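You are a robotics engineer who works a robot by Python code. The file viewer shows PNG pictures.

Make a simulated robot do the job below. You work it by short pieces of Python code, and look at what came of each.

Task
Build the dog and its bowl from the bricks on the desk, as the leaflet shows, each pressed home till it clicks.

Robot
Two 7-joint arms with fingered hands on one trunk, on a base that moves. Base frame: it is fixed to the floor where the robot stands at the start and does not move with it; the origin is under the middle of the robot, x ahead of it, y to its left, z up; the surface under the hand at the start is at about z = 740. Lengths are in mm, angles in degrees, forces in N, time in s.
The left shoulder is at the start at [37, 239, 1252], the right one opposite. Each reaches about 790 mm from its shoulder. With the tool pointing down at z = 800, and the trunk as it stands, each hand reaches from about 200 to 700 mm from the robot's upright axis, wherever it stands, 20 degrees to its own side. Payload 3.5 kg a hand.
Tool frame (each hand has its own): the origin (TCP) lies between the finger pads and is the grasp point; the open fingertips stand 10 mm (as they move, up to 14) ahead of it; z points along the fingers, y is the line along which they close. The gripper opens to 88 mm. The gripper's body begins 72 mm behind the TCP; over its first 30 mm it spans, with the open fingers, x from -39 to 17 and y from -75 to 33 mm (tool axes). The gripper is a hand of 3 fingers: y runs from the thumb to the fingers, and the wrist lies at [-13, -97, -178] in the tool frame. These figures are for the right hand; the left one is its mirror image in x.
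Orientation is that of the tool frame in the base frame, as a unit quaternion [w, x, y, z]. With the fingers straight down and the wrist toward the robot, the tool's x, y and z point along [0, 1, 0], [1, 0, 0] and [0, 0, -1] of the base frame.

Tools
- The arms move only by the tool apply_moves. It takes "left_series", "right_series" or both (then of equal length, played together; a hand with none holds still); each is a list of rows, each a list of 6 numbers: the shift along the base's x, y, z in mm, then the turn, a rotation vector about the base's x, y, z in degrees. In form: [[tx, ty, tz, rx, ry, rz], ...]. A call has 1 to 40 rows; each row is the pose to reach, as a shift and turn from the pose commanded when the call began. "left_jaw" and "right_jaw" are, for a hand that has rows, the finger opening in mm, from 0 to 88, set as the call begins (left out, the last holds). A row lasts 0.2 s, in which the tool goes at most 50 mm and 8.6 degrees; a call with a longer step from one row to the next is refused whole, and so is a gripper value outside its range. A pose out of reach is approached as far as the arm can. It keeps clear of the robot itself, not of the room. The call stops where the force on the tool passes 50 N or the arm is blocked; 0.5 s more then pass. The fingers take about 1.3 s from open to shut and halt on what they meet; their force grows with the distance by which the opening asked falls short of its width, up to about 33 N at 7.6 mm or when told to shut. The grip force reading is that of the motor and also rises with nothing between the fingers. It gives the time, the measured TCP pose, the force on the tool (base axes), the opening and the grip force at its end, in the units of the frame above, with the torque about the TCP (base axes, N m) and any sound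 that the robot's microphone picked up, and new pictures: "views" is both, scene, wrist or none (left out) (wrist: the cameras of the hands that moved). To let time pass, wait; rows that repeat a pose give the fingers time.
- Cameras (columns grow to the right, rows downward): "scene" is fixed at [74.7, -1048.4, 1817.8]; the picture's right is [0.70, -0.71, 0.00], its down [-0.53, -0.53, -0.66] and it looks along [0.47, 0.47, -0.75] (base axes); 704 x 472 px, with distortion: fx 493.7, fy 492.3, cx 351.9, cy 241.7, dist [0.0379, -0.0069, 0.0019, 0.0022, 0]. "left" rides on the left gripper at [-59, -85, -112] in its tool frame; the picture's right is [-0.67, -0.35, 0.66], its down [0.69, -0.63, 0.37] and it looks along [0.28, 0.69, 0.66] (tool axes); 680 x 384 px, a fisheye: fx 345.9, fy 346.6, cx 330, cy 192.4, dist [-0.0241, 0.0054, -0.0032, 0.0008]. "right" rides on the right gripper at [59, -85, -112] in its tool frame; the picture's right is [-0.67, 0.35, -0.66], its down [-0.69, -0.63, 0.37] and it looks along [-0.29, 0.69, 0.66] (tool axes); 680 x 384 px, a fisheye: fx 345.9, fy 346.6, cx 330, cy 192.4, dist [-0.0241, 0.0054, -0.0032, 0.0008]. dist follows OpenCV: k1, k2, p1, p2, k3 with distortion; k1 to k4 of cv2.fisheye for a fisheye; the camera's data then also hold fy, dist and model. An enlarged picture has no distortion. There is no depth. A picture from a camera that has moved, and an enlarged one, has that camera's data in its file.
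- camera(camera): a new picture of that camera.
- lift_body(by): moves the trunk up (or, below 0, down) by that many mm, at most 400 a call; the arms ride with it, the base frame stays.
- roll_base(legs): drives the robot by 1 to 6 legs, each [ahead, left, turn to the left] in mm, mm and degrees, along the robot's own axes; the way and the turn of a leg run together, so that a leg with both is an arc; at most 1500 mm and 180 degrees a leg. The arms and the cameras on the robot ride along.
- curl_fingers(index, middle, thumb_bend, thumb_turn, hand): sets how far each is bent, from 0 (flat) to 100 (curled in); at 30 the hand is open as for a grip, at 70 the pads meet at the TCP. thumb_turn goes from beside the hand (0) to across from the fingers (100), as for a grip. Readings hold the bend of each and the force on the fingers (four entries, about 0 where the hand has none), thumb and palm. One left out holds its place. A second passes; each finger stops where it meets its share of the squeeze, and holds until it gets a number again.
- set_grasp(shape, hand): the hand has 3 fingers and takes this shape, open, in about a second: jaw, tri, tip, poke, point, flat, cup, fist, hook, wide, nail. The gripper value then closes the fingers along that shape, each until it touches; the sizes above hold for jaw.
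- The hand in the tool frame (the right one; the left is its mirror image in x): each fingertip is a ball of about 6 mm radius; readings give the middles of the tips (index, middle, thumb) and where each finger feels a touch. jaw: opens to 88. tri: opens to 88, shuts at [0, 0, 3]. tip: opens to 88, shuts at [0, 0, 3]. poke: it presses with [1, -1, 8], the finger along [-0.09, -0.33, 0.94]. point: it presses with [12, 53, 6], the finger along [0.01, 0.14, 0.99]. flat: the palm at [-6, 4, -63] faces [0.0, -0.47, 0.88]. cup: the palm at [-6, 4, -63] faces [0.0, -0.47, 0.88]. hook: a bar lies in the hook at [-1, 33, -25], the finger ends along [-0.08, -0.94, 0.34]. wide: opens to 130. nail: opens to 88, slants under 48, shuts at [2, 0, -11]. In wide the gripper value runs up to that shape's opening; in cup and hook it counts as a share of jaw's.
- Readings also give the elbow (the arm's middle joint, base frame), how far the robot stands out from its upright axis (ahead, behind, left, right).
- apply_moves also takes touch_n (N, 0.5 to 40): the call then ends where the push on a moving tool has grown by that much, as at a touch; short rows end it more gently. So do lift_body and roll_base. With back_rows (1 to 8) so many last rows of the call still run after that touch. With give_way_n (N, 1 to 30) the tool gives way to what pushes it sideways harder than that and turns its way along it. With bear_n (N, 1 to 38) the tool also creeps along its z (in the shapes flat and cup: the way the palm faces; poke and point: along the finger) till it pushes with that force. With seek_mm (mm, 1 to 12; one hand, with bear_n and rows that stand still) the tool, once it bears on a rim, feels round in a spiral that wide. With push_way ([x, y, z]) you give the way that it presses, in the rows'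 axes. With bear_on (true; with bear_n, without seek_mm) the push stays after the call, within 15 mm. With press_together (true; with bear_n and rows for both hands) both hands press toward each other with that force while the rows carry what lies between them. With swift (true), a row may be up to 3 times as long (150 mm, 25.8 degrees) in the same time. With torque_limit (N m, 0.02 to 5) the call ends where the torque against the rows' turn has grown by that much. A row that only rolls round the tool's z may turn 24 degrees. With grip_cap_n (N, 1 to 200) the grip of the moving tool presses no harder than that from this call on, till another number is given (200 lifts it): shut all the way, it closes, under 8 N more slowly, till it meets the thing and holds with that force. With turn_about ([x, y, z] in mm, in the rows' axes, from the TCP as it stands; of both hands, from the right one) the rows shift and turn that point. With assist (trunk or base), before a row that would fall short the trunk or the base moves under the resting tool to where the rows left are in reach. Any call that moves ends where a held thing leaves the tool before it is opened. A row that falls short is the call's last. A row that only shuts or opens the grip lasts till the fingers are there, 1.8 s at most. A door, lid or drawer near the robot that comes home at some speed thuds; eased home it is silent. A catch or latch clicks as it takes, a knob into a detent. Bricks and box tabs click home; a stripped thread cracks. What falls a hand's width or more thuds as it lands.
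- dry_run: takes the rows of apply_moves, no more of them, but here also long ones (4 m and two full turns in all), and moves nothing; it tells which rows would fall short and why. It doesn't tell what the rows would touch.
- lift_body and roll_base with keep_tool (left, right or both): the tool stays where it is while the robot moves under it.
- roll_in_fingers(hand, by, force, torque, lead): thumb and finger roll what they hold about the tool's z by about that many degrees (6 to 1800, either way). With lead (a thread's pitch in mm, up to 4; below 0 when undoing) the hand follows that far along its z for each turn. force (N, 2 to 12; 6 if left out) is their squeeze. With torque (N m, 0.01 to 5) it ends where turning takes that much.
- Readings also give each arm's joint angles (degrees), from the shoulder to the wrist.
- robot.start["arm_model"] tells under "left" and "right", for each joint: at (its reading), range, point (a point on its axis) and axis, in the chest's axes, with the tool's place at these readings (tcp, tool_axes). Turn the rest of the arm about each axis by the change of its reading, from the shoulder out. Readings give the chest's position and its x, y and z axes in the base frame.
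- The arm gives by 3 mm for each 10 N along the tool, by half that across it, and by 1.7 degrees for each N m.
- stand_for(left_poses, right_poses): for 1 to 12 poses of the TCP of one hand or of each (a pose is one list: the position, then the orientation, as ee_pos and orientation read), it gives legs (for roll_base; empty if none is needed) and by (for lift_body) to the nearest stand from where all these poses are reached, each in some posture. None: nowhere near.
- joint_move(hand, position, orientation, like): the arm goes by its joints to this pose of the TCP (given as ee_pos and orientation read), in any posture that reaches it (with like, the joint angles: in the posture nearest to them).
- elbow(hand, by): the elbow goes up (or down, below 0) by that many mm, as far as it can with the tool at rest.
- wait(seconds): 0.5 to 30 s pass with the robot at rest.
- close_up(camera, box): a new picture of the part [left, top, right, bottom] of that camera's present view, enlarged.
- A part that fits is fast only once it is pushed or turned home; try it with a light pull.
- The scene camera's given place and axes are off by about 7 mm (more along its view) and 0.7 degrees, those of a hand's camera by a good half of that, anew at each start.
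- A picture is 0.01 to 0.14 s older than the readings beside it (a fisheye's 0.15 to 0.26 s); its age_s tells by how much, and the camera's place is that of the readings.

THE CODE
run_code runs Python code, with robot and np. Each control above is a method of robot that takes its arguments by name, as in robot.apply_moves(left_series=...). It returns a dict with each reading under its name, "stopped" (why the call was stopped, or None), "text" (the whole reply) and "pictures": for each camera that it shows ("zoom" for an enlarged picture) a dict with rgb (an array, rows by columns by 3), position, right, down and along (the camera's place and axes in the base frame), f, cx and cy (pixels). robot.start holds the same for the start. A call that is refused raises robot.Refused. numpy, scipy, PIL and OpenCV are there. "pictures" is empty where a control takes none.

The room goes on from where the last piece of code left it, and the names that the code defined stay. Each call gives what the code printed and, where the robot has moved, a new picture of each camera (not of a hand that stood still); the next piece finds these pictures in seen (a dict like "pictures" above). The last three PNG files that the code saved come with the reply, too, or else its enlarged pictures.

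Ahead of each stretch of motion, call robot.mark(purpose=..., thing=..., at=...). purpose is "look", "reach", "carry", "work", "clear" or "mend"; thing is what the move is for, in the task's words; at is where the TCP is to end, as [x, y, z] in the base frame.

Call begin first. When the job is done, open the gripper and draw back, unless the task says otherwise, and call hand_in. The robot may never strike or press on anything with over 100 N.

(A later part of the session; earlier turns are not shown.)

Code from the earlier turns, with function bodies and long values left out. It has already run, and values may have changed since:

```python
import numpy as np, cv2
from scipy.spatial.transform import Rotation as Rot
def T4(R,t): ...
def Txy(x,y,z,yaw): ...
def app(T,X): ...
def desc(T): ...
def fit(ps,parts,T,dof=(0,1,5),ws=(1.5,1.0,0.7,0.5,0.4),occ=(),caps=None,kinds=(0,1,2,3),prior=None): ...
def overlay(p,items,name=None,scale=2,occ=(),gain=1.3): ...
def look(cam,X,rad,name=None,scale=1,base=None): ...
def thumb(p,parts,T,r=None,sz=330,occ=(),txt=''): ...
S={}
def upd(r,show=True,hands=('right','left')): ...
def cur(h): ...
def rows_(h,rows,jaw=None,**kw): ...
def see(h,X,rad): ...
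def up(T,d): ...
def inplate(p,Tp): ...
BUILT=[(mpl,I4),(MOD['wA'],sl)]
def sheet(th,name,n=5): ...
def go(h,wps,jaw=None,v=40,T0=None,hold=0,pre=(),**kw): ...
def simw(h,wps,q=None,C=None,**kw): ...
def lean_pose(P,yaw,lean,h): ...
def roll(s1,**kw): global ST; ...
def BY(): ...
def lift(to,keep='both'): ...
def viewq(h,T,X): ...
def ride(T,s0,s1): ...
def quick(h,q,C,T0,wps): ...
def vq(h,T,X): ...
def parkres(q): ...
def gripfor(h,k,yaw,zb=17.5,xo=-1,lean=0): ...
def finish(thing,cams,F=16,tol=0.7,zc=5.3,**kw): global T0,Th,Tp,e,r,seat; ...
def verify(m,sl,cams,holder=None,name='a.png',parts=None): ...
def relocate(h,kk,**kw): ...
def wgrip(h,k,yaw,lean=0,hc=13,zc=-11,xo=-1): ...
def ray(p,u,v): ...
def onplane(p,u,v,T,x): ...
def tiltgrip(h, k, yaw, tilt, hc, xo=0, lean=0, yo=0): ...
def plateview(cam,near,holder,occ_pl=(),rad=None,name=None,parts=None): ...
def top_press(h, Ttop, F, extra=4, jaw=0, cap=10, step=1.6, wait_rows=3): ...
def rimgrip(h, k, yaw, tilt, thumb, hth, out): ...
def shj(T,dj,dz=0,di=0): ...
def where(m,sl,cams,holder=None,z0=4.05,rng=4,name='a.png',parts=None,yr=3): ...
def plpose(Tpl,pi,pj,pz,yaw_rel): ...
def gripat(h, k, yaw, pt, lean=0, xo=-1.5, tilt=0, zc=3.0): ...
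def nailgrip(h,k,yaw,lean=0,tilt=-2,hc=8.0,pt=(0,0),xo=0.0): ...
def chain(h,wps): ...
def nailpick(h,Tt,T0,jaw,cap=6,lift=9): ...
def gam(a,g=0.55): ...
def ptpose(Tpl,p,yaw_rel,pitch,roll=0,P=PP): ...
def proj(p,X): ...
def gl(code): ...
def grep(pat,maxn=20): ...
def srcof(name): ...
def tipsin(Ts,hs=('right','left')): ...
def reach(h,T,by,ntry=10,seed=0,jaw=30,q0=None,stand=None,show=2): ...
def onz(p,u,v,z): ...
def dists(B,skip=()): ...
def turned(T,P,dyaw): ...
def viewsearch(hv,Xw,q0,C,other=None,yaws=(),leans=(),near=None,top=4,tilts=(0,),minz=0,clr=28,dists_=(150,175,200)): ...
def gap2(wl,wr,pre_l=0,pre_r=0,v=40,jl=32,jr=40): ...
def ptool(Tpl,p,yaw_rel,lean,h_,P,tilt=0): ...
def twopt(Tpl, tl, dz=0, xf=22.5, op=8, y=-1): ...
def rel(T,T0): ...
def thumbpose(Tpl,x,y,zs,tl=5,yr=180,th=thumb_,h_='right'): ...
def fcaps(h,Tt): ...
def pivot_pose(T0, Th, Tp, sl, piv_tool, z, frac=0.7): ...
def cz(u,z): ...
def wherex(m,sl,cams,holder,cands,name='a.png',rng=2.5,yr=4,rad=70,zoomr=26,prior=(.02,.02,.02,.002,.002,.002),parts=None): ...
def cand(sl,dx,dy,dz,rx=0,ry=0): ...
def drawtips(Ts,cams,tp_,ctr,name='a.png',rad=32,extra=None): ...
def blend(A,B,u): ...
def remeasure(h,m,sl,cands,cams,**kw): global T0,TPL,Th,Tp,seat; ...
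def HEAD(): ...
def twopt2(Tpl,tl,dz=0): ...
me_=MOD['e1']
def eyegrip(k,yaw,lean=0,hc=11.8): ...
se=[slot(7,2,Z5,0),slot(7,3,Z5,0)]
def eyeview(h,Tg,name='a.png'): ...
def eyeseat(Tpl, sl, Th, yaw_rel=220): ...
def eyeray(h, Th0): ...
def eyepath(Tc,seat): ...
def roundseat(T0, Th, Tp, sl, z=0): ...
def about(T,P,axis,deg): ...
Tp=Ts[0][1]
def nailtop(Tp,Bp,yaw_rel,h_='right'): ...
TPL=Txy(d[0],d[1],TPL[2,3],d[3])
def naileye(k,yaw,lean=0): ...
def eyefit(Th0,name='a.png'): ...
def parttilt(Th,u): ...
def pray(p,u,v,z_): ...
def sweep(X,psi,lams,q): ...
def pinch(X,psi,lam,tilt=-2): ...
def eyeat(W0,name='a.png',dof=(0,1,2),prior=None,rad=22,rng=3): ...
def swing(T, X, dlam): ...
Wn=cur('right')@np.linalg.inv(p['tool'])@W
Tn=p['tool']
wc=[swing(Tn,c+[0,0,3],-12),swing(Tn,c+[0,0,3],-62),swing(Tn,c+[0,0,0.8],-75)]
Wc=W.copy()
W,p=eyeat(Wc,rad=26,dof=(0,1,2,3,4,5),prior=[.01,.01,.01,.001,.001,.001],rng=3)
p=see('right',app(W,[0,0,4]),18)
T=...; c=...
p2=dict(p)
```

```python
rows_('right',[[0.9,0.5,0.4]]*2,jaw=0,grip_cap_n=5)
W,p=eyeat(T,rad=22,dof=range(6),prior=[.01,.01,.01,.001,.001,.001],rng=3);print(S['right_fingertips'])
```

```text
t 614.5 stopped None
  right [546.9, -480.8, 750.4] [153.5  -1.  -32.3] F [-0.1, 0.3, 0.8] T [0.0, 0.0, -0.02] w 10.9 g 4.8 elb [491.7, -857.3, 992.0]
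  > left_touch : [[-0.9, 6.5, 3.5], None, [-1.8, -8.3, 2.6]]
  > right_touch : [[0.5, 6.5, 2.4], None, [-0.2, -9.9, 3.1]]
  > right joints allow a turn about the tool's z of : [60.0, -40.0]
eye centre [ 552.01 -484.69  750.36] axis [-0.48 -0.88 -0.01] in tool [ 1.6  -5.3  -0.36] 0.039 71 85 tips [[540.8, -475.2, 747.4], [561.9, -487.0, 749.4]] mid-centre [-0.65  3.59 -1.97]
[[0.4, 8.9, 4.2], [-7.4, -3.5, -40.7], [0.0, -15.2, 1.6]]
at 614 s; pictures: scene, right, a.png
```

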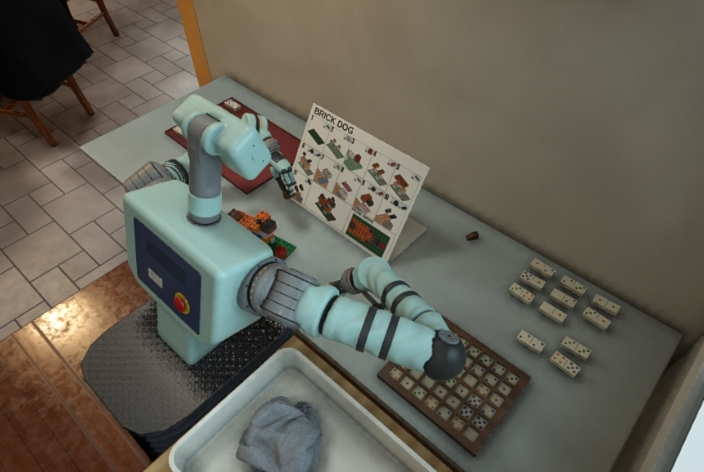

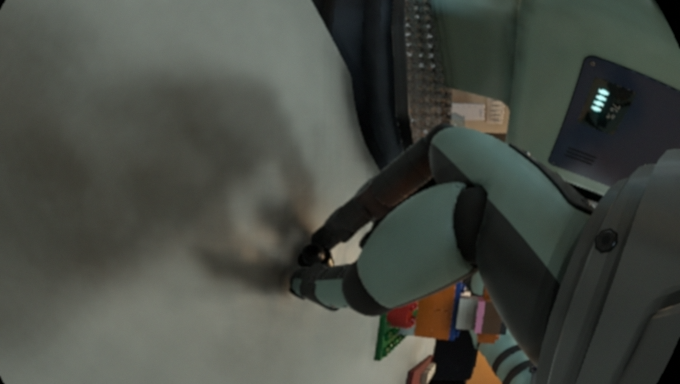

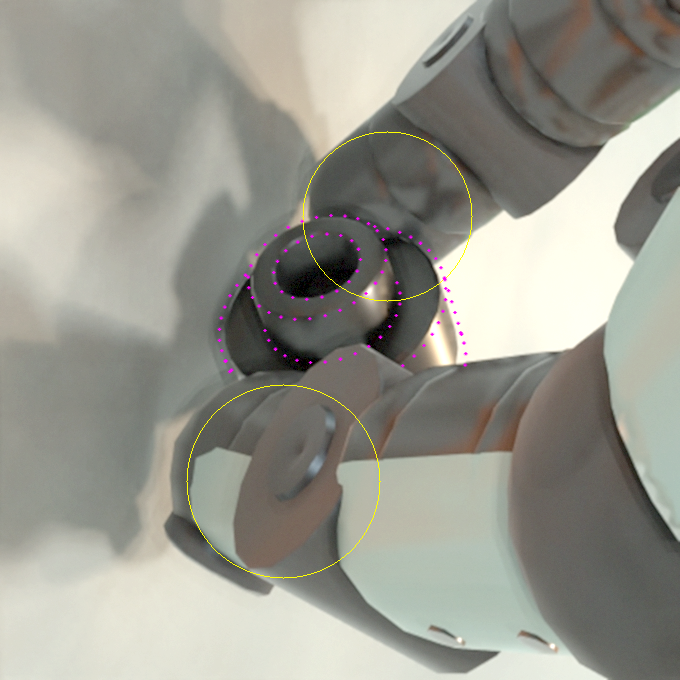

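```python
PB=np.array([0.15,-1.7,2.9]);T0=cur('right');X1=app(T0,PB);print(X1)
X3=np.array([548.,-445.,X1[2]])
wb=[swing(T0,X1+[0,2,8],5),swing(T0,(X1+X3)/2+[0,0,11],35),swing(T0,X3+[0,-2,8],66),swing(T0,X3+[0,0,3.5],71)]
q,wst,me=simw('right',wb)
assert me<2 and min(v[0] for k_,v in wst.items())>20
go('right',wb,v=32,hold=1)
rows_('right',[[0,0,-1.2],[0,0,-2.4],[0,0,-3.4],[0,0,-4.4],[0,0,-5.4],[0,0,-6.4]],touch_n=1.2)
Wn=cur('right')@np.linalg.inv(p['tool'])@W
W,p=eyeat(Wn,rad=24,dof=range(6),prior=[.02,.02,.02,.001,.001,.001],rng=1.5);print(S['right_fingertips'])
```

```text
[ 549.01745607 -480.26882163  747.83938887]
right ikerr 0.1 elbow [ 674. -644.  991.] wrist [ 690. -378.  883.] q [  94.   40.  -94.  106.  160. -102.  -29.] {'leaflet': (57, 'wrist'), 'desk': (48, 'hand')}
t 618.1 stopped None
  right [546.8, -443.8, 754.4] [153.2  -1.   38.6] F [0.4, -0.5, -0.3] T [0.0, 0.01, -0.02] w 3.7 g 5.0 elb [670.9, -647.9, 993.5]
  > left_touch : [[-2.2, 6.1, 3.5], None, [-2.2, -7.7, 2.1]]
  > right_touch : [[1.1, 5.9, 3.9], None, [0.2, -9.5, 2.6]]
  > right joints allow a turn about the tool's z of : [150.0, 0.0]
t 619.8 stopped stopped in row 6 (right hand): the force on the tool changed by as much as was asked; the commanded pose now lies on the row's line, as far along as the tool got
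  right [545.8, -443.2, 749.9] [153.2  -0.9  38.7] F [1.2, 0.1, 1.5] T [-0.01, -0.03, -0.01] w 5.0 g 5.3 elb [672.5, -644.7, 988.4]
  > left_touch : [[-2.5, 6.2, 3.5], None, [-2.1, -7.8, 2.3]]
  > right_touch : [[0.7, 6.1, 3.5], None, [1.2, -9.9, 4.2]]
  > right joints allow a turn about the tool's z of : [150.0, 0.0]
  > stopped in row 6 (right hand) : the force on the tool changed by as much as was asked; the commanded pose now lies on the row's line, as far along as the tool got
eye centre [ 550.82 -445.99  751.77] axis [-0.2  -0.27  0.94] in tool [ 2.49 -5.17  0.12] 0.031 61 71 tips [[537.1, -440.5, 747.2], [557.9, -451.6, 749.7]] mid-centre [-3.37 -0.07 -3.34]
[[0.5, 9.5, 4.7], [-7.6, -2.8, -47.5], [2.7, -14.0, 2.8]]
at 620 s; pictures: scene, right, a.png
```

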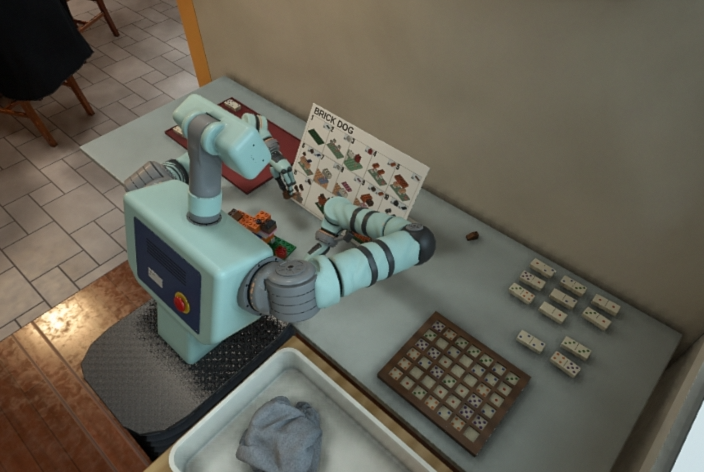

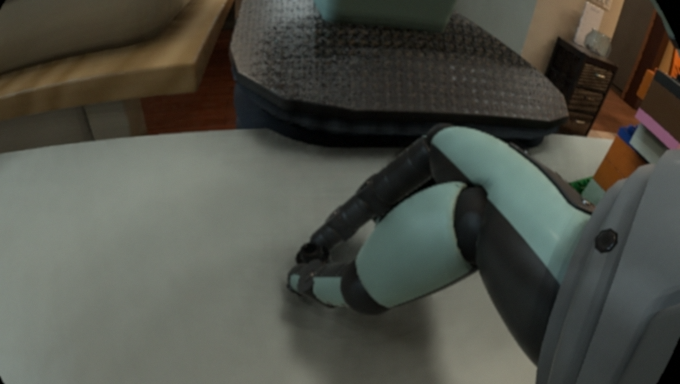

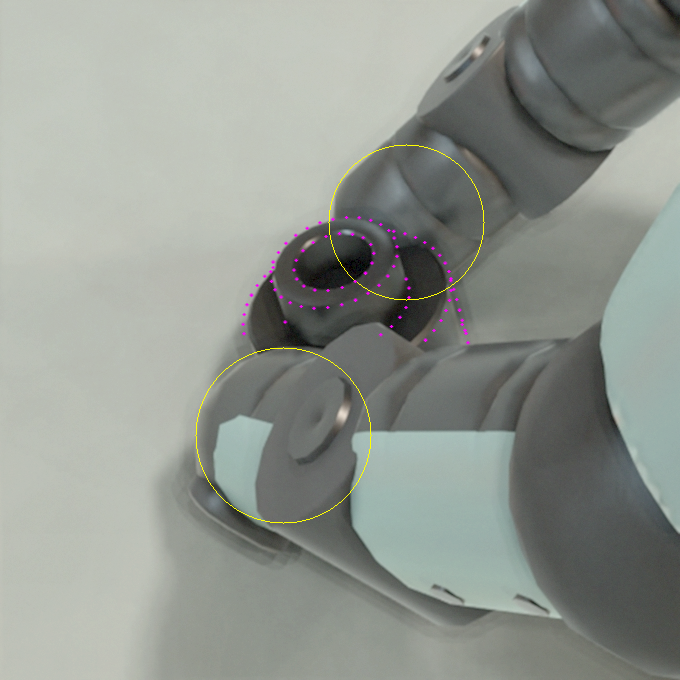

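```python
rows_('right',[[0,0,0]]*2,jaw=26)
T0=cur('right');X3=app(T0,PB)
Tu=lean_pose((0,0,0),143,2,'right');Tu[:3,:3]=Tu[:3,:3]@Rot.from_rotvec([np.radians(-2),0,0]).as_matrix();Tu[:3,3]=X3+[0,0,14]
go('right',[swing(T0,X3+[0,0,8],-6),Tu],v=38,hold=1)
W0=Txy(X3[0]+1,X3[1]+1,740,0)
W,p=eyeat(W0,rad=30,dof=(0,1,2),rng=5)
```

```text
t 621.5 stopped None
  right [545.8, -443.4, 750.0] [153.2  -0.9  38.7] F [0.5, -0.3, 1.4] T [-0.04, -0.03, -0.03] w 31.5 g 0.2 elb [672.5, -644.7, 988.4]
  > left_mean force : [0.27, 0.08, -0.16]
  > left_touch : [[-1.2, 7.7, 3.6], None, [-2.1, -8.3, 2.0]]
  > right_mean force : [-0.08, 0.05, 1.11]
  > right_touch : [None, None, [-3.6, -26.2, 9.0]]
  > right joints allow a turn about the tool's z of : [150.0, 0.0]
t 623.4 stopped None
  right [547.4, -445.9, 762.7] [143.1  -1.9   2. ] F [-0.7, 0.2, 0.2] T [0.02, -0.02, -0.01] w 27.1 g 0.0 elb [602.2, -777.7, 979.9]
  > left_touch : [[-1.4, 7.1, 2.1], None, [-1.5, -8.5, 2.5]]
  > right joints allow a turn about the tool's z of : [30.0, -170.0]
eye centre [ 548.27 -443.03  741.85] axis [0. 0. 1.] in tool [-0.87  0.67 21.05] 0.062 90 99 tips [[533.3, -432.3, 760.4], [565.6, -456.4, 760.8]] mid-centre [ 1.19 -1.33 18.73]
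at 623 s; pictures: scene, right, a.png
```

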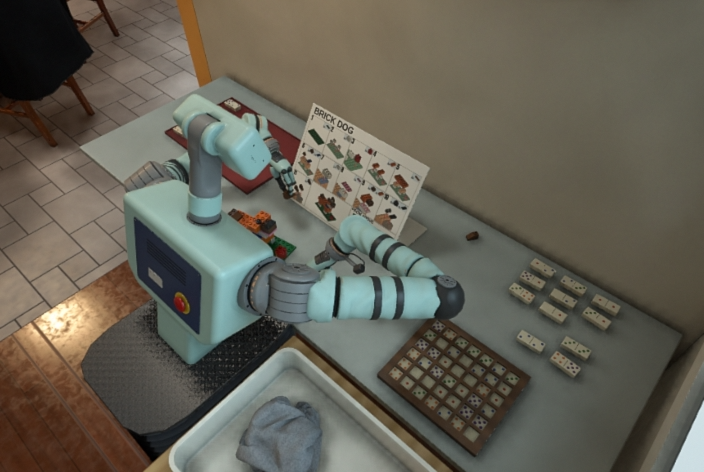

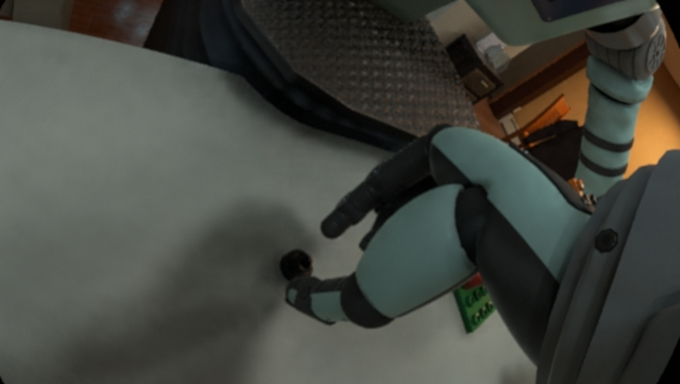

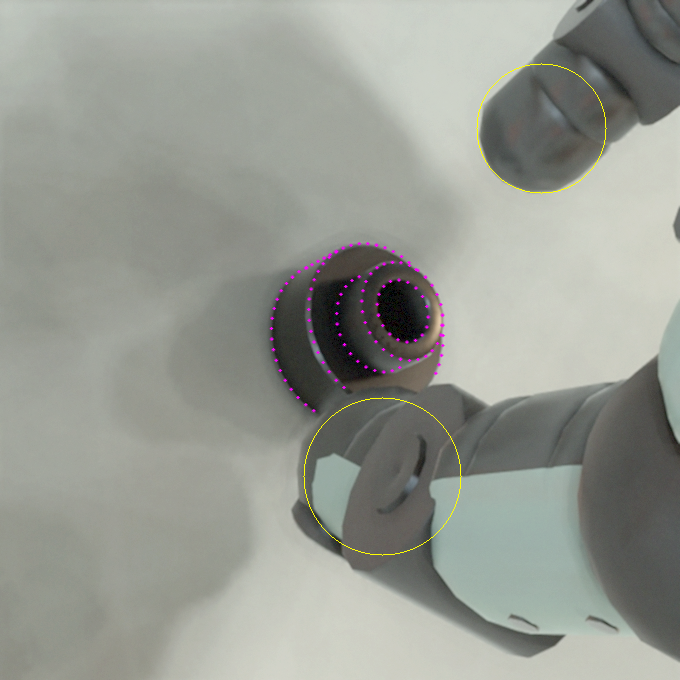

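```python
c=W[:3,3].copy();c=c+(p['position']-c)*(740.2-c[2])/(p['position'][2]-c[2]);print(c)
Tn=p['tool']
robot.mark(purpose='reach',thing='second eye',at=[float(c[0]),float(c[1]),737.])
upd(robot.set_grasp(shape='nail',hand='right'),hands=('right',))
Tt=lean_pose((0,0,0),143,2,'right');Tt[:3,:3]=Tt[:3,:3]@Rot.from_rotvec([np.radians(-2),0,0]).as_matrix();Tt[:3,3]=c+[0,0,8.4]-Tt[:3,:3]@np.array([1.8,-1.0,-11.0]);print(desc(Tt))
rows_('right',[[0,0,0],[0,0,-1]],jaw=25)
print(S['right_fingertips'])
go('right',[up(Tt,12),up(Tt,3)],v=8,T0=up(Tn,-1),hold=2)
W[:3,3]=c
Th,p=eyeview('right',np.linalg.inv(cur('right'))@W);print(desc(p['tool']))
```

```text
[ 548.70326687 -444.12396667  740.2       ]
t 624.3 stopped None
  right [547.2, -446.0, 762.8] [143.2  -1.8   2. ] F [-0.4, 0.1, 0.1] T [0.01, -0.03, 0.01] w 74.7 g 0.0 elb [605.7, -774.5, 979.1]
  > left_touch : [[-2.2, 6.9, 3.7], None, [-2.7, -8.5, 2.4]]
[548.45, -442.16, 737.59, -127.0, -2.0, 178.0]
t 626.7 stopped None
  right [547.0, -446.4, 762.2] [143.2  -1.8   2. ] F [-0.6, 0.6, 0.5] T [-0.03, -0.01, -0.01] w 25.3 g 0.0 elb [605.6, -774.9, 979.2]
  > left_touch : [[-2.0, 6.8, 2.8], None, [-1.8, -8.7, 2.8]]
  > right joints allow a turn about the tool's z of : [30.0, -170.0]
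[[2.1, 18.0, -10.8], [-6.6, -2.9, -40.0], [2.1, -19.2, -12.4]]
t 628.0 stopped None
  right [546.7, -444.7, 739.7] [143.2  -1.8   2. ] F [-0.8, -0.2, -0.2] T [0.0, 0.04, 0.02] w 25.9 g 0.1 elb [600.9, -772.7, 966.3]
  > left_mean force : [0.06, -0.1, -0.17]
  > left_touch : [[-2.3, 6.8, 3.3], None, [-2.2, -7.7, 1.8]]
  > right_mean force : [0.17, -0.36, 0.16]
  > right joints allow a turn about the tool's z of : [40.0, -170.0]
eye [ 546.7 -443.5  737.9] in tool [1.22 0.1  2.09] 0.088 92 101 tips z [13.2 13.9]
[547.63, -442.57, 739.91, -126.85, -2.18, 178.1]
at 628 s; pictures: scene, right, a.png
```

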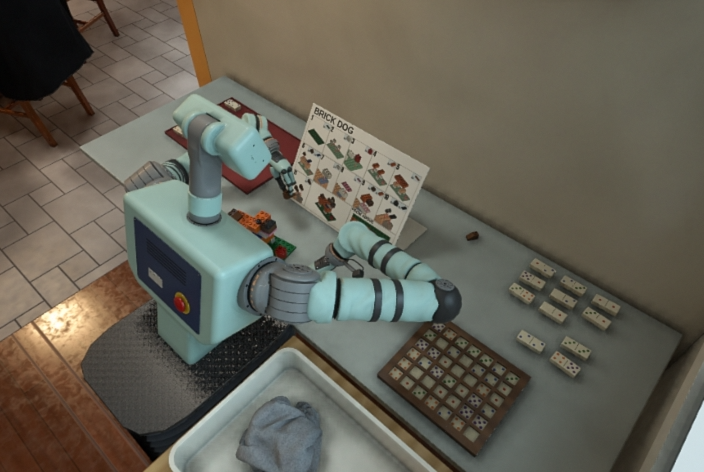

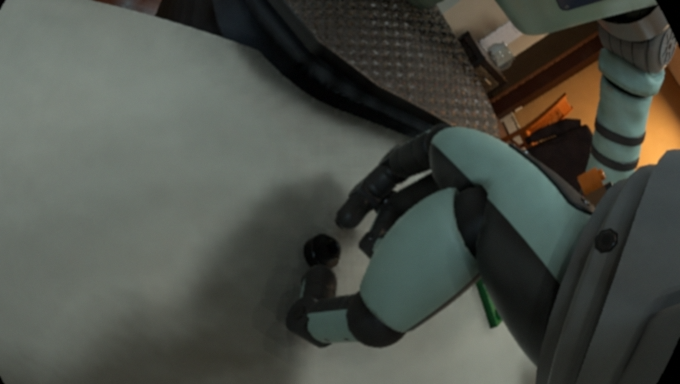

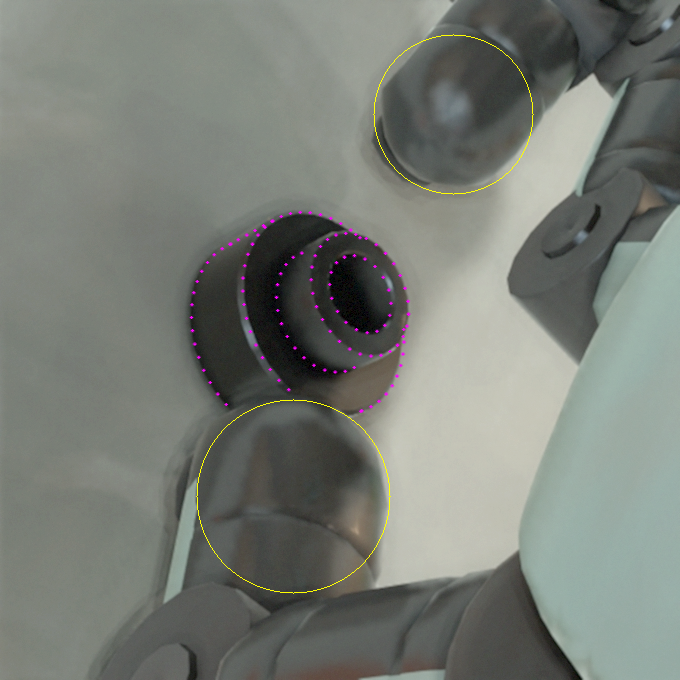

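```python
rows_('right',[[0,0,-1],[0,0,-2],[0,0,-3],[0,0,-4],[0,0,-5],[0,0,-6],[0,0,-7]],touch_n=2.5)
Th_=Th.copy();Th_[2,3]-=4
Th,p=eyeview('right',Th_);print(desc(p['tool']),S['right_fingertips'])
```

```text
t 630.0 stopped stopped in row 7 (right hand): the force on the tool changed by as much as was asked; the commanded pose now lies on the row's line, as far along as the tool got
  right [546.5, -444.9, 735.4] [143.2  -1.7   2.1] F [1.1, 0.2, 2.4] T [-0.04, -0.02, -0.01] w 25.3 g 0.1 elb [603.6, -773.7, 963.1]
  > left_touch : [[-1.8, 6.9, 2.3], None, [-2.1, -7.8, 1.7]]
  > right_touch : [None, None, [-0.5, -17.4, -5.3]]
  > right joints allow a turn about the tool's z of : [40.0, -170.0]
  > stopped in row 7 (right hand) : the force on the tool changed by as much as was asked; the commanded pose now lies on the row's line, as far along as the tool got
eye [ 546.8 -444.1  737.5] in tool [ 1.05  0.39 -2.47] 0.081 102 110 tips z [8.6 9.3]
[547.58, -443.49, 734.97, -126.78, -2.12, 178.17] [[2.0, 18.3, -10.5], [-6.6, -2.9, -40.0], [2.1, -19.2, -12.4]]
at 630 s; pictures: scene, right, a.png
```

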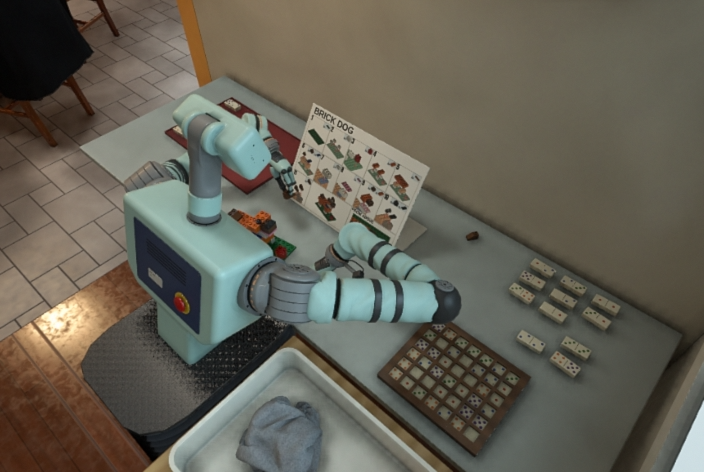

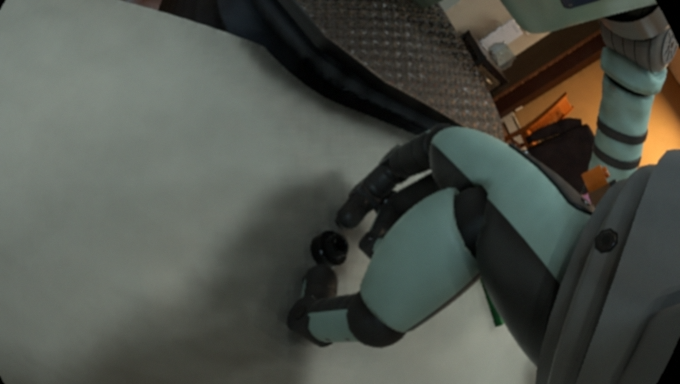

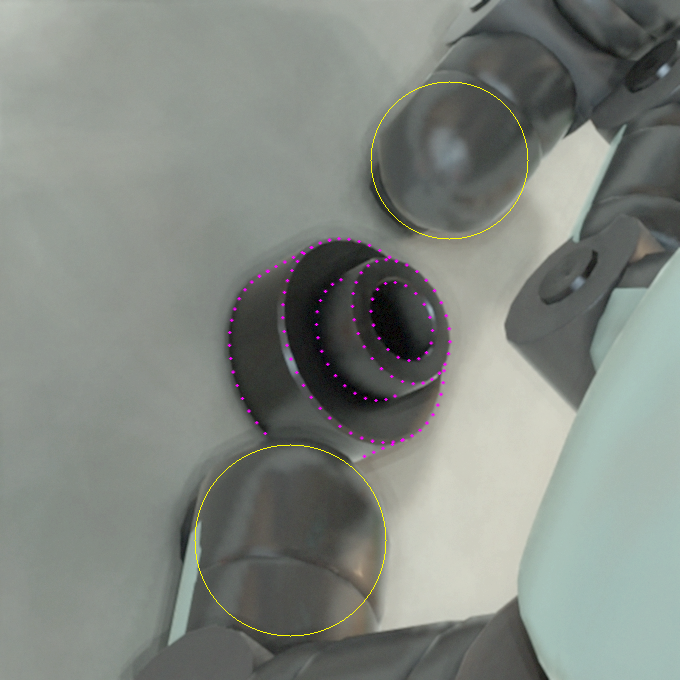

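```python
rows_('right',[[-0.4,-0.5,0]]*2,jaw=0,grip_cap_n=4,bear_n=3)
Th=eyefit(T4(Th[:3,:3],[2.2,-1.3,-4.5]),'b.png')
```

```text
t 631.9 stopped None
  right [545.1, -445.4, 735.9] [143.1  -2.3   2.1] F [0.3, -0.6, 2.7] T [0.0, -0.01, -0.03] w 11.2 g 4.1 elb [602.2, -774.5, 960.7]
  > left_touch : [[-2.6, 6.8, 2.5], None, [-2.0, -7.3, 2.2]]
  > right_touch : [[2.4, 6.0, -10.0], None, [1.0, -10.0, -9.1]]
  > right joints allow a turn about the tool's z of : [40.0, -170.0]
t 631.9 [ 1.29 -0.32 -2.62] [ 0.02  0.07 -1.  ] ray [  2.84  -2.   -11.14] 0.08 78 84 w 11.2 [2.8, 9.8, -9.7] [2.2, -14.9, -12.0]
at 632 s; pictures: scene, right, b.png
```

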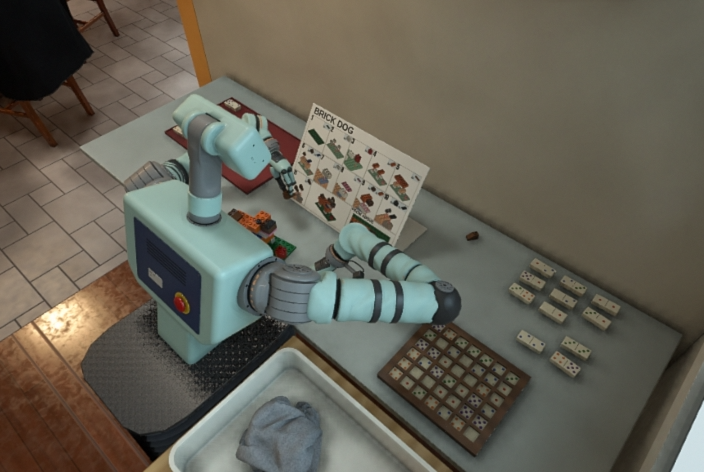

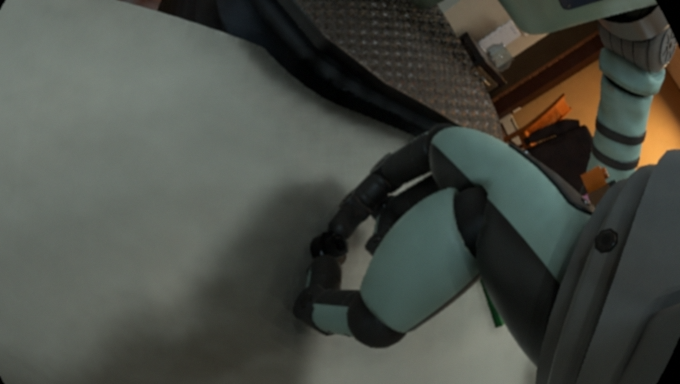

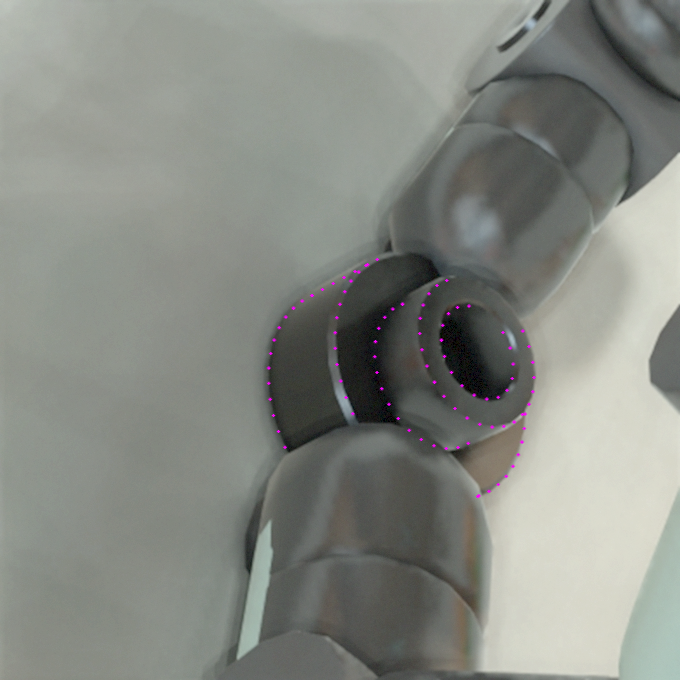

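```python
robot.mark(purpose='carry',thing='second eye',at=[550.,-228.,855.])
rows_('right',[[0,0,6],[0,1,14],[0,3,22],[0,6,30]])
Th=eyefit(T4(Rot.from_rotvec([np.radians(-8),0,0]).as_matrix()@Th[:3,:3],Th[:3,3]+[0,0,1.5]),'a.png')
```

```text
t 633.0 stopped None
  right [545.7, -437.9, 763.4] [143.1  -2.3   2.1] F [-0.2, -0.3, 0.1] T [0.0, 0.02, 0.02] w 8.8 g 4.2 elb [606.7, -767.3, 979.0]
  > left_touch : [[-2.4, 7.7, 3.6], None, [-1.5, -7.7, 2.1]]
  > right_touch : [[1.8, 6.1, -5.7], None, [1.7, -10.1, -6.0]]
  > right joints allow a turn about the tool's z of : [30.0, -170.0]
t 633.0 [ 2.27 -0.1   0.24] [-0.05 -0.18 -0.98] ray [ 2.53 -2.   -6.72] 0.04 64 69 w 8.8 [1.6, 9.3, -9.5] [2.3, -13.9, -11.5]
at 633 s; pictures: scene, right, a.png
```

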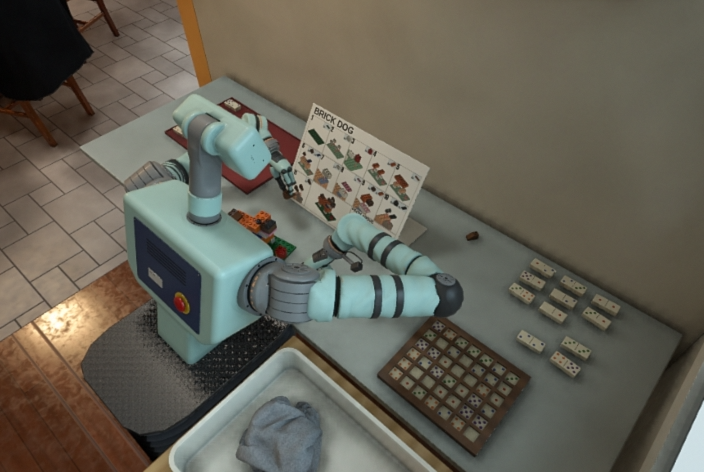

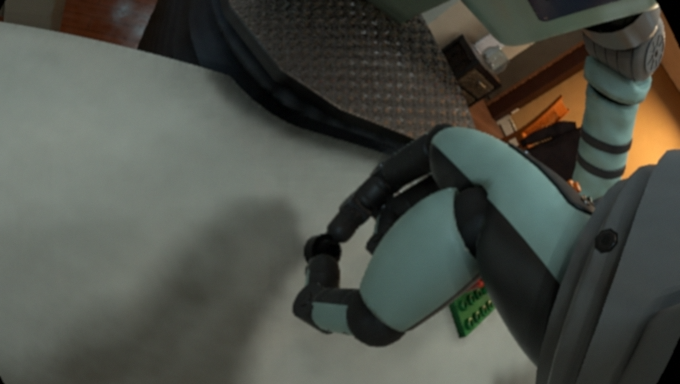

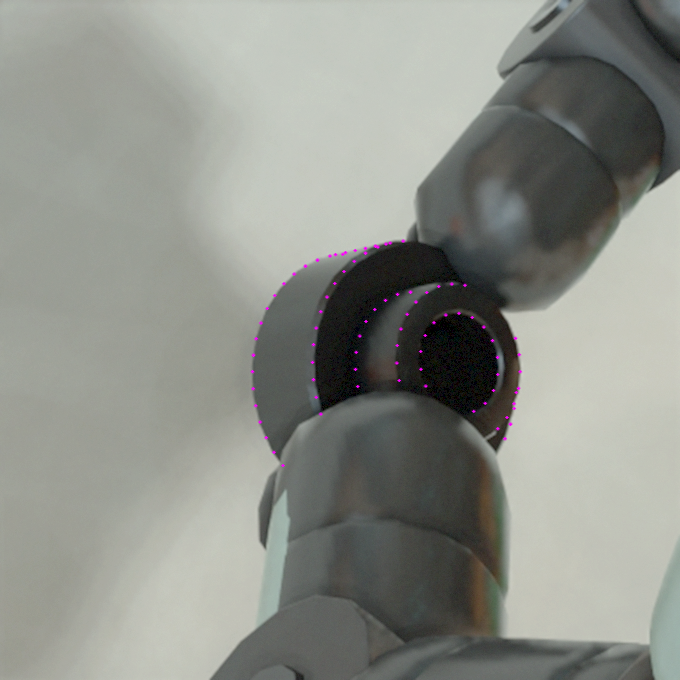

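```python
sl,seat=eyeseat(TPL,se[1],parttilt(Th,0.7),220);print(desc(seat))
T0=cur('right')
w2=[blend(T0,seat,0.3),blend(T0,seat,0.8),up(seat,26),up(seat,12)]
w2[0][:3,3]=[552,-395,835];w2[1][:3,3]=[554,-320,882]
q,wst,me=simw('right',w2[:3])
go('right',w2,v=30,hold=1)
Th=eyefit(Th,'b.png')
h='right';m=me_
Bp,Ts=remeasure(h,m,sl,[cand(sl,0,0,12),np.linalg.inv(TPL)@cur(h)@Th],['left'],rng=3.5,yr=0)
```

```text
[548.68, -230.12, 855.04, -127.75, 2.04, -172.9]
right ikerr 0.1 elbow [ 682. -549. 1067.] wrist [ 611. -271. 1070.] q [111.  27. -72. 110. 132. -75. -15.] {'build': (3, 'finger')}
t 635.8 stopped None
  right [548.8, -230.2, 866.9] [141.6   7.2  -2. ] F [-0.2, -0.1, 0.0] T [0.0, 0.0, -0.03] w 8.8 g 4.0 elb [679.9, -551.0, 1057.9]
  > left_touch : [[-1.2, 7.6, 2.5], None, [-1.9, -7.3, 2.4]]
  > right_touch : [[1.6, 4.9, -7.7], None, [2.1, -9.7, -4.8]]
  > right joints allow a turn about the tool's z of : [100.0, -50.0]
t 635.8 [ 2.4  -0.13  0.22] [-0.08 -0.18 -0.98] ray [ 2.43 -2.   -6.65] 0.042 65 68 w 8.8 [1.6, 9.3, -9.5] [2.3, -13.9, -11.5]
right plate [538.09, -207.89, 739.78, -78.02, 0.02, 0.25] 0.117 2546 3045
  local right [-0.02  0.07 -0.07] 0.075 512 575
left plate [533.12, -210.57, 740.32, -77.96, -0.14, 0.07] 0.17 2561 2837
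  local left [ 0.46 -0.27 -0.28] 0.067 908 954
0.0732 plate-frame offset [ 0.86 -0.46 12.56] rot [-4.6  0.4  7.2] corner z [13.2 13.1 12.  11.9] 0.07 84 127
0.0731 plate-frame offset [ 0.83 -0.42 12.48] rot [-4.3 -0.1 -0.4] corner z [13.2 12.9 12.1 11.8] 0.068 77 126
Th [2.17, 0.36, 0.87, -134.48, -11.01, -176.56] F [-0.2, -0.1, 0.0]
at 636 s; pictures: scene, right, b.png, a.png
```

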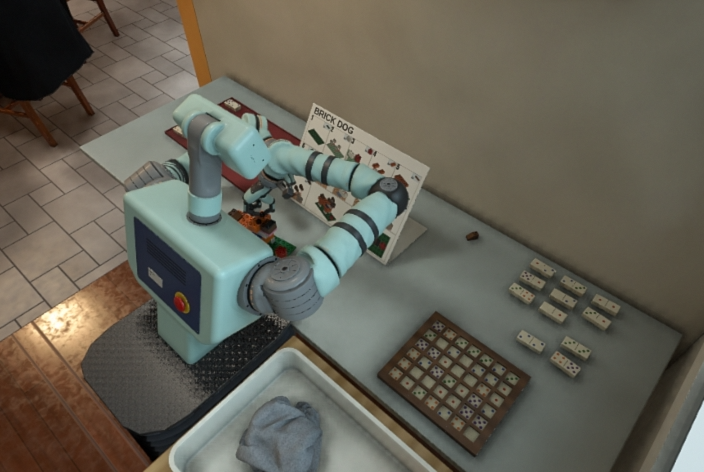

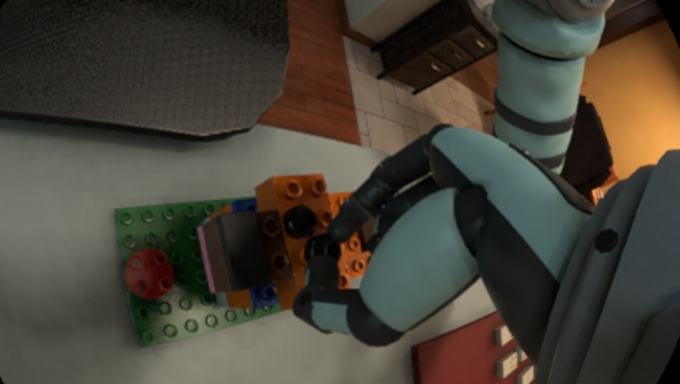

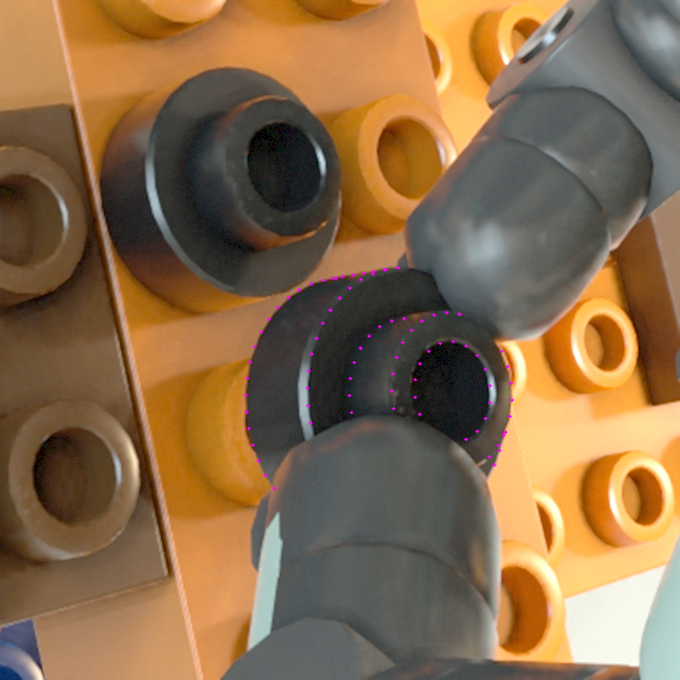

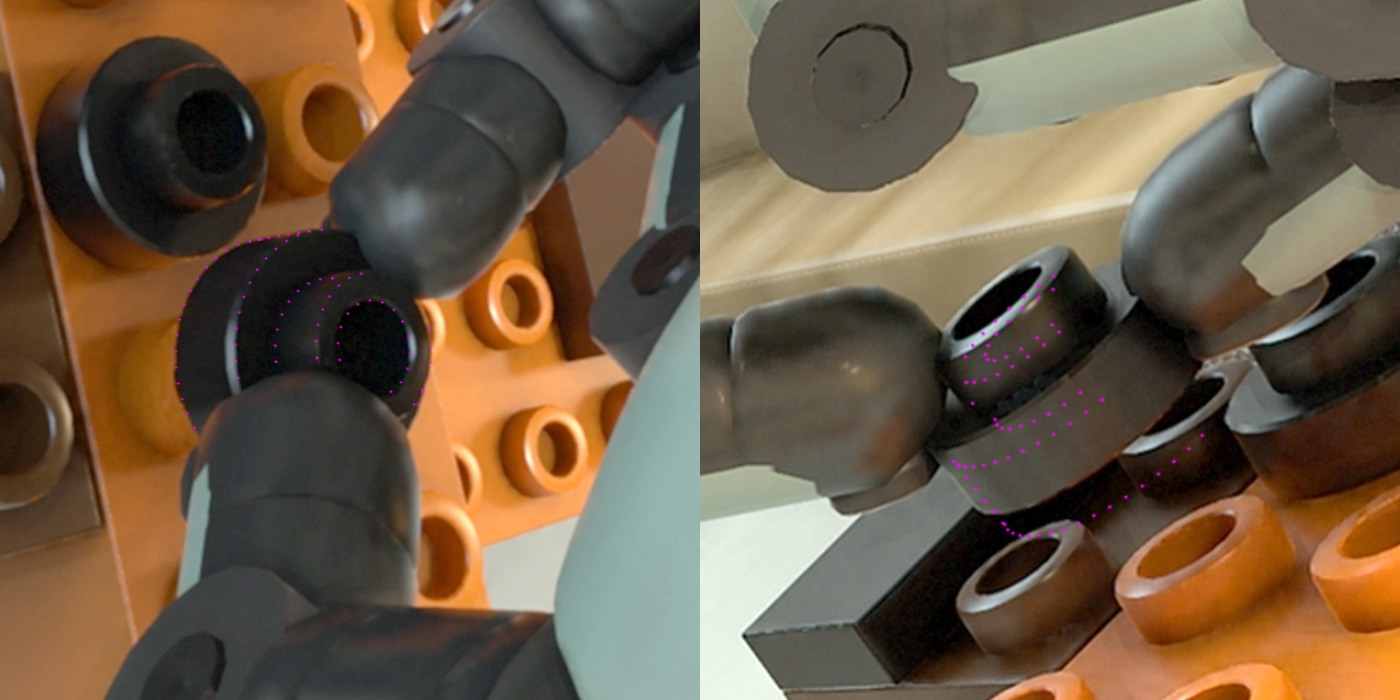

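```python
def eye2(Bp0,sl,shifts=(0,1.5,3),name='a.png'):
    global Th,T0,Tp,TPL,seat
    near=(TPL@sl)[:3,3];vs=[];Ts=[]
    for cam in('right','left'):
        q,Tq=plateview(cam,near,'right',[(me_,up(sl,4))],70,parts=BUILT);Ts.append((q,Tq))
        q2=see(cam,app(Tq@Bp0,[0,0,4]),22)
        q2['caps']=[(c_,r_-0.5) for c_,r_ in q2['caps']] if cam=='right' else [(app(Tq@np.linalg.inv(Ts[0][1])@Ts[0][0]['tool'],t_),6.0) for t_ in np.array(S['right_fingertips'])[[0,2]]]
        vs.append(inplate(q2,Tq))
    best=[]
    for t in shifts:
        B0=Bp0.copy();d_=vs[0]['position']-B0[:3,3];B0[:3,3]+=t*d_/np.linalg.norm(d_)
        B1,inf=fit(vs,me_,B0,dof=(0,1,2,3,4),ws=(1,.8,.6,.5,.4,.3),occ=BUILT,prior=(.005,.005,.005,.001,.001,0))
        best.append((inf['used']/inf['n']-inf['med'],B1));print(t,(B1[:3,3]-sl[:3,3]).round(2),B1[:3,2].round(2),inf['med'],inf['used'],inf['n'])
    B1=max(best,key=lambda b:b[0])[1]
    for v in vs: v['rgb']=gam(v['rgb'],.55)
    sheet([thumb(v,me_,B1,sz=700,occ=BUILT) for v in vs],name,2)
    T0=Ts[0][0]['tool'];Tp=Ts[0][1];Th=np.linalg.inv(T0)@Tp@B1;print('Th',Th[:3,3].round(2),Th[:3,2].round(2),'F',S['right_ft_force']);return B1
Bp=eye2(Bp,sl)
```

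```text
right plate [538.09, -207.87, 739.81, -78.02, 0.03, 0.25] 0.115 2454 2918
left plate [533.01, -210.65, 740.32, -77.96, -0.18, 0.04] 0.17 2720 3021
0 [ 1.19 -0.37 13.17] [0.04 0.08 1.  ] 0.07 109 170
1.5 [ 2.17 -0.25 14.39] [0.05 0.07 1.  ] 0.063 156 173
3 [ 2.18 -0.25 14.39] [0.05 0.07 1.  ] 0.063 157 173
Th [ 2.84 -0.97 -0.93] [-0.05 -0.2  -0.98] F [-0.2, -0.1, 0.0]
at 636 s; pictures: a.png
```

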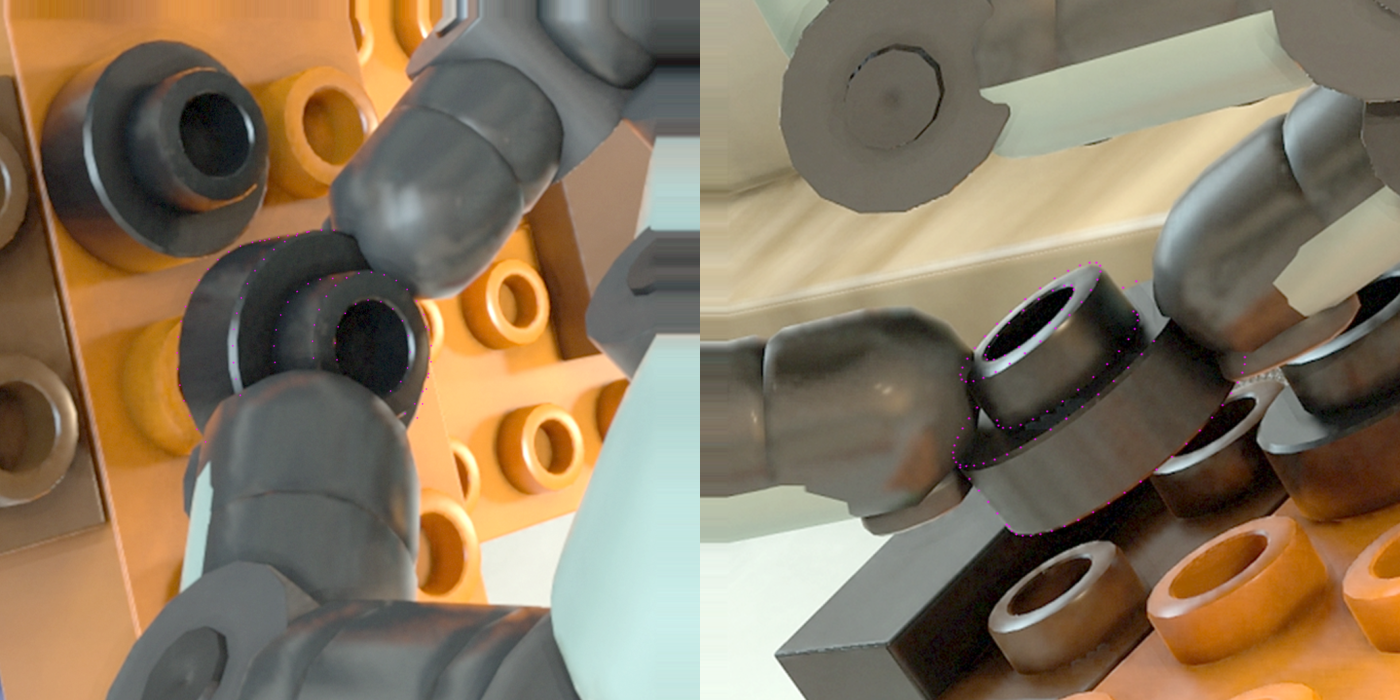

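```python
def shift_to(Bp,z,T0,Tp,sl):
    d=Tp[:3,:3]@(sl[:3,3]+[0,0,z]-Bp[:3,3]);T=T0.copy();T[:3,3]+=d;return T,d
Tt,d=shift_to(Bp,5.8,T0,Tp,sl);print(d)
rows_('right',[list(d*[.7,.7,.3]),list(d*[1,1,.7]),list(d),list(d)],touch_n=2)
B0=Bp.copy();B0[:3,3]=sl[:3,3]+[0,0,5.8]
Bp=eye2(B0,sl,shifts=(-1,0,1))
```

```text
[-0.17304308  2.19354575 -8.58996974]
t 636.9 stopped None
  right [548.5, -229.4, 859.5] [141.7   7.2  -2. ] F [-0.5, 0.3, 0.7] T [0.03, 0.03, -0.02] w 8.8 g 4.9 elb [678.4, -546.4, 1052.6]
  > left_touch : [[-1.6, 7.3, 3.6], None, [-1.9, -7.6, 1.8]]
  > right_touch : [[2.4, 4.9, -8.2], None, [2.4, -9.9, -4.2]]
  > right joints allow a turn about the tool's z of : [100.0, -60.0]
right plate [536.06, -208.42, 738.73, -77.96, -0.06, -0.05] 0.122 2359 2861
left plate [533.2, -210.87, 740.31, -77.96, -0.15, 0.05] 0.175 2619 2923
-1 [-0.66 -0.11  6.09] [0.06 0.06 1.  ] 0.064 142 172
0 [-0.35 -0.09  6.44] [0.06 0.06 1.  ] 0.075 152 173
1 [-0.36 -0.08  6.44] [0.06 0.06 1.  ] 0.073 153 172
Th [ 2.8 -0.9 -0.9] [-0.04 -0.21 -0.98] F [-0.5, 0.3, 0.7]
at 637 s; pictures: scene, right, a.png
```

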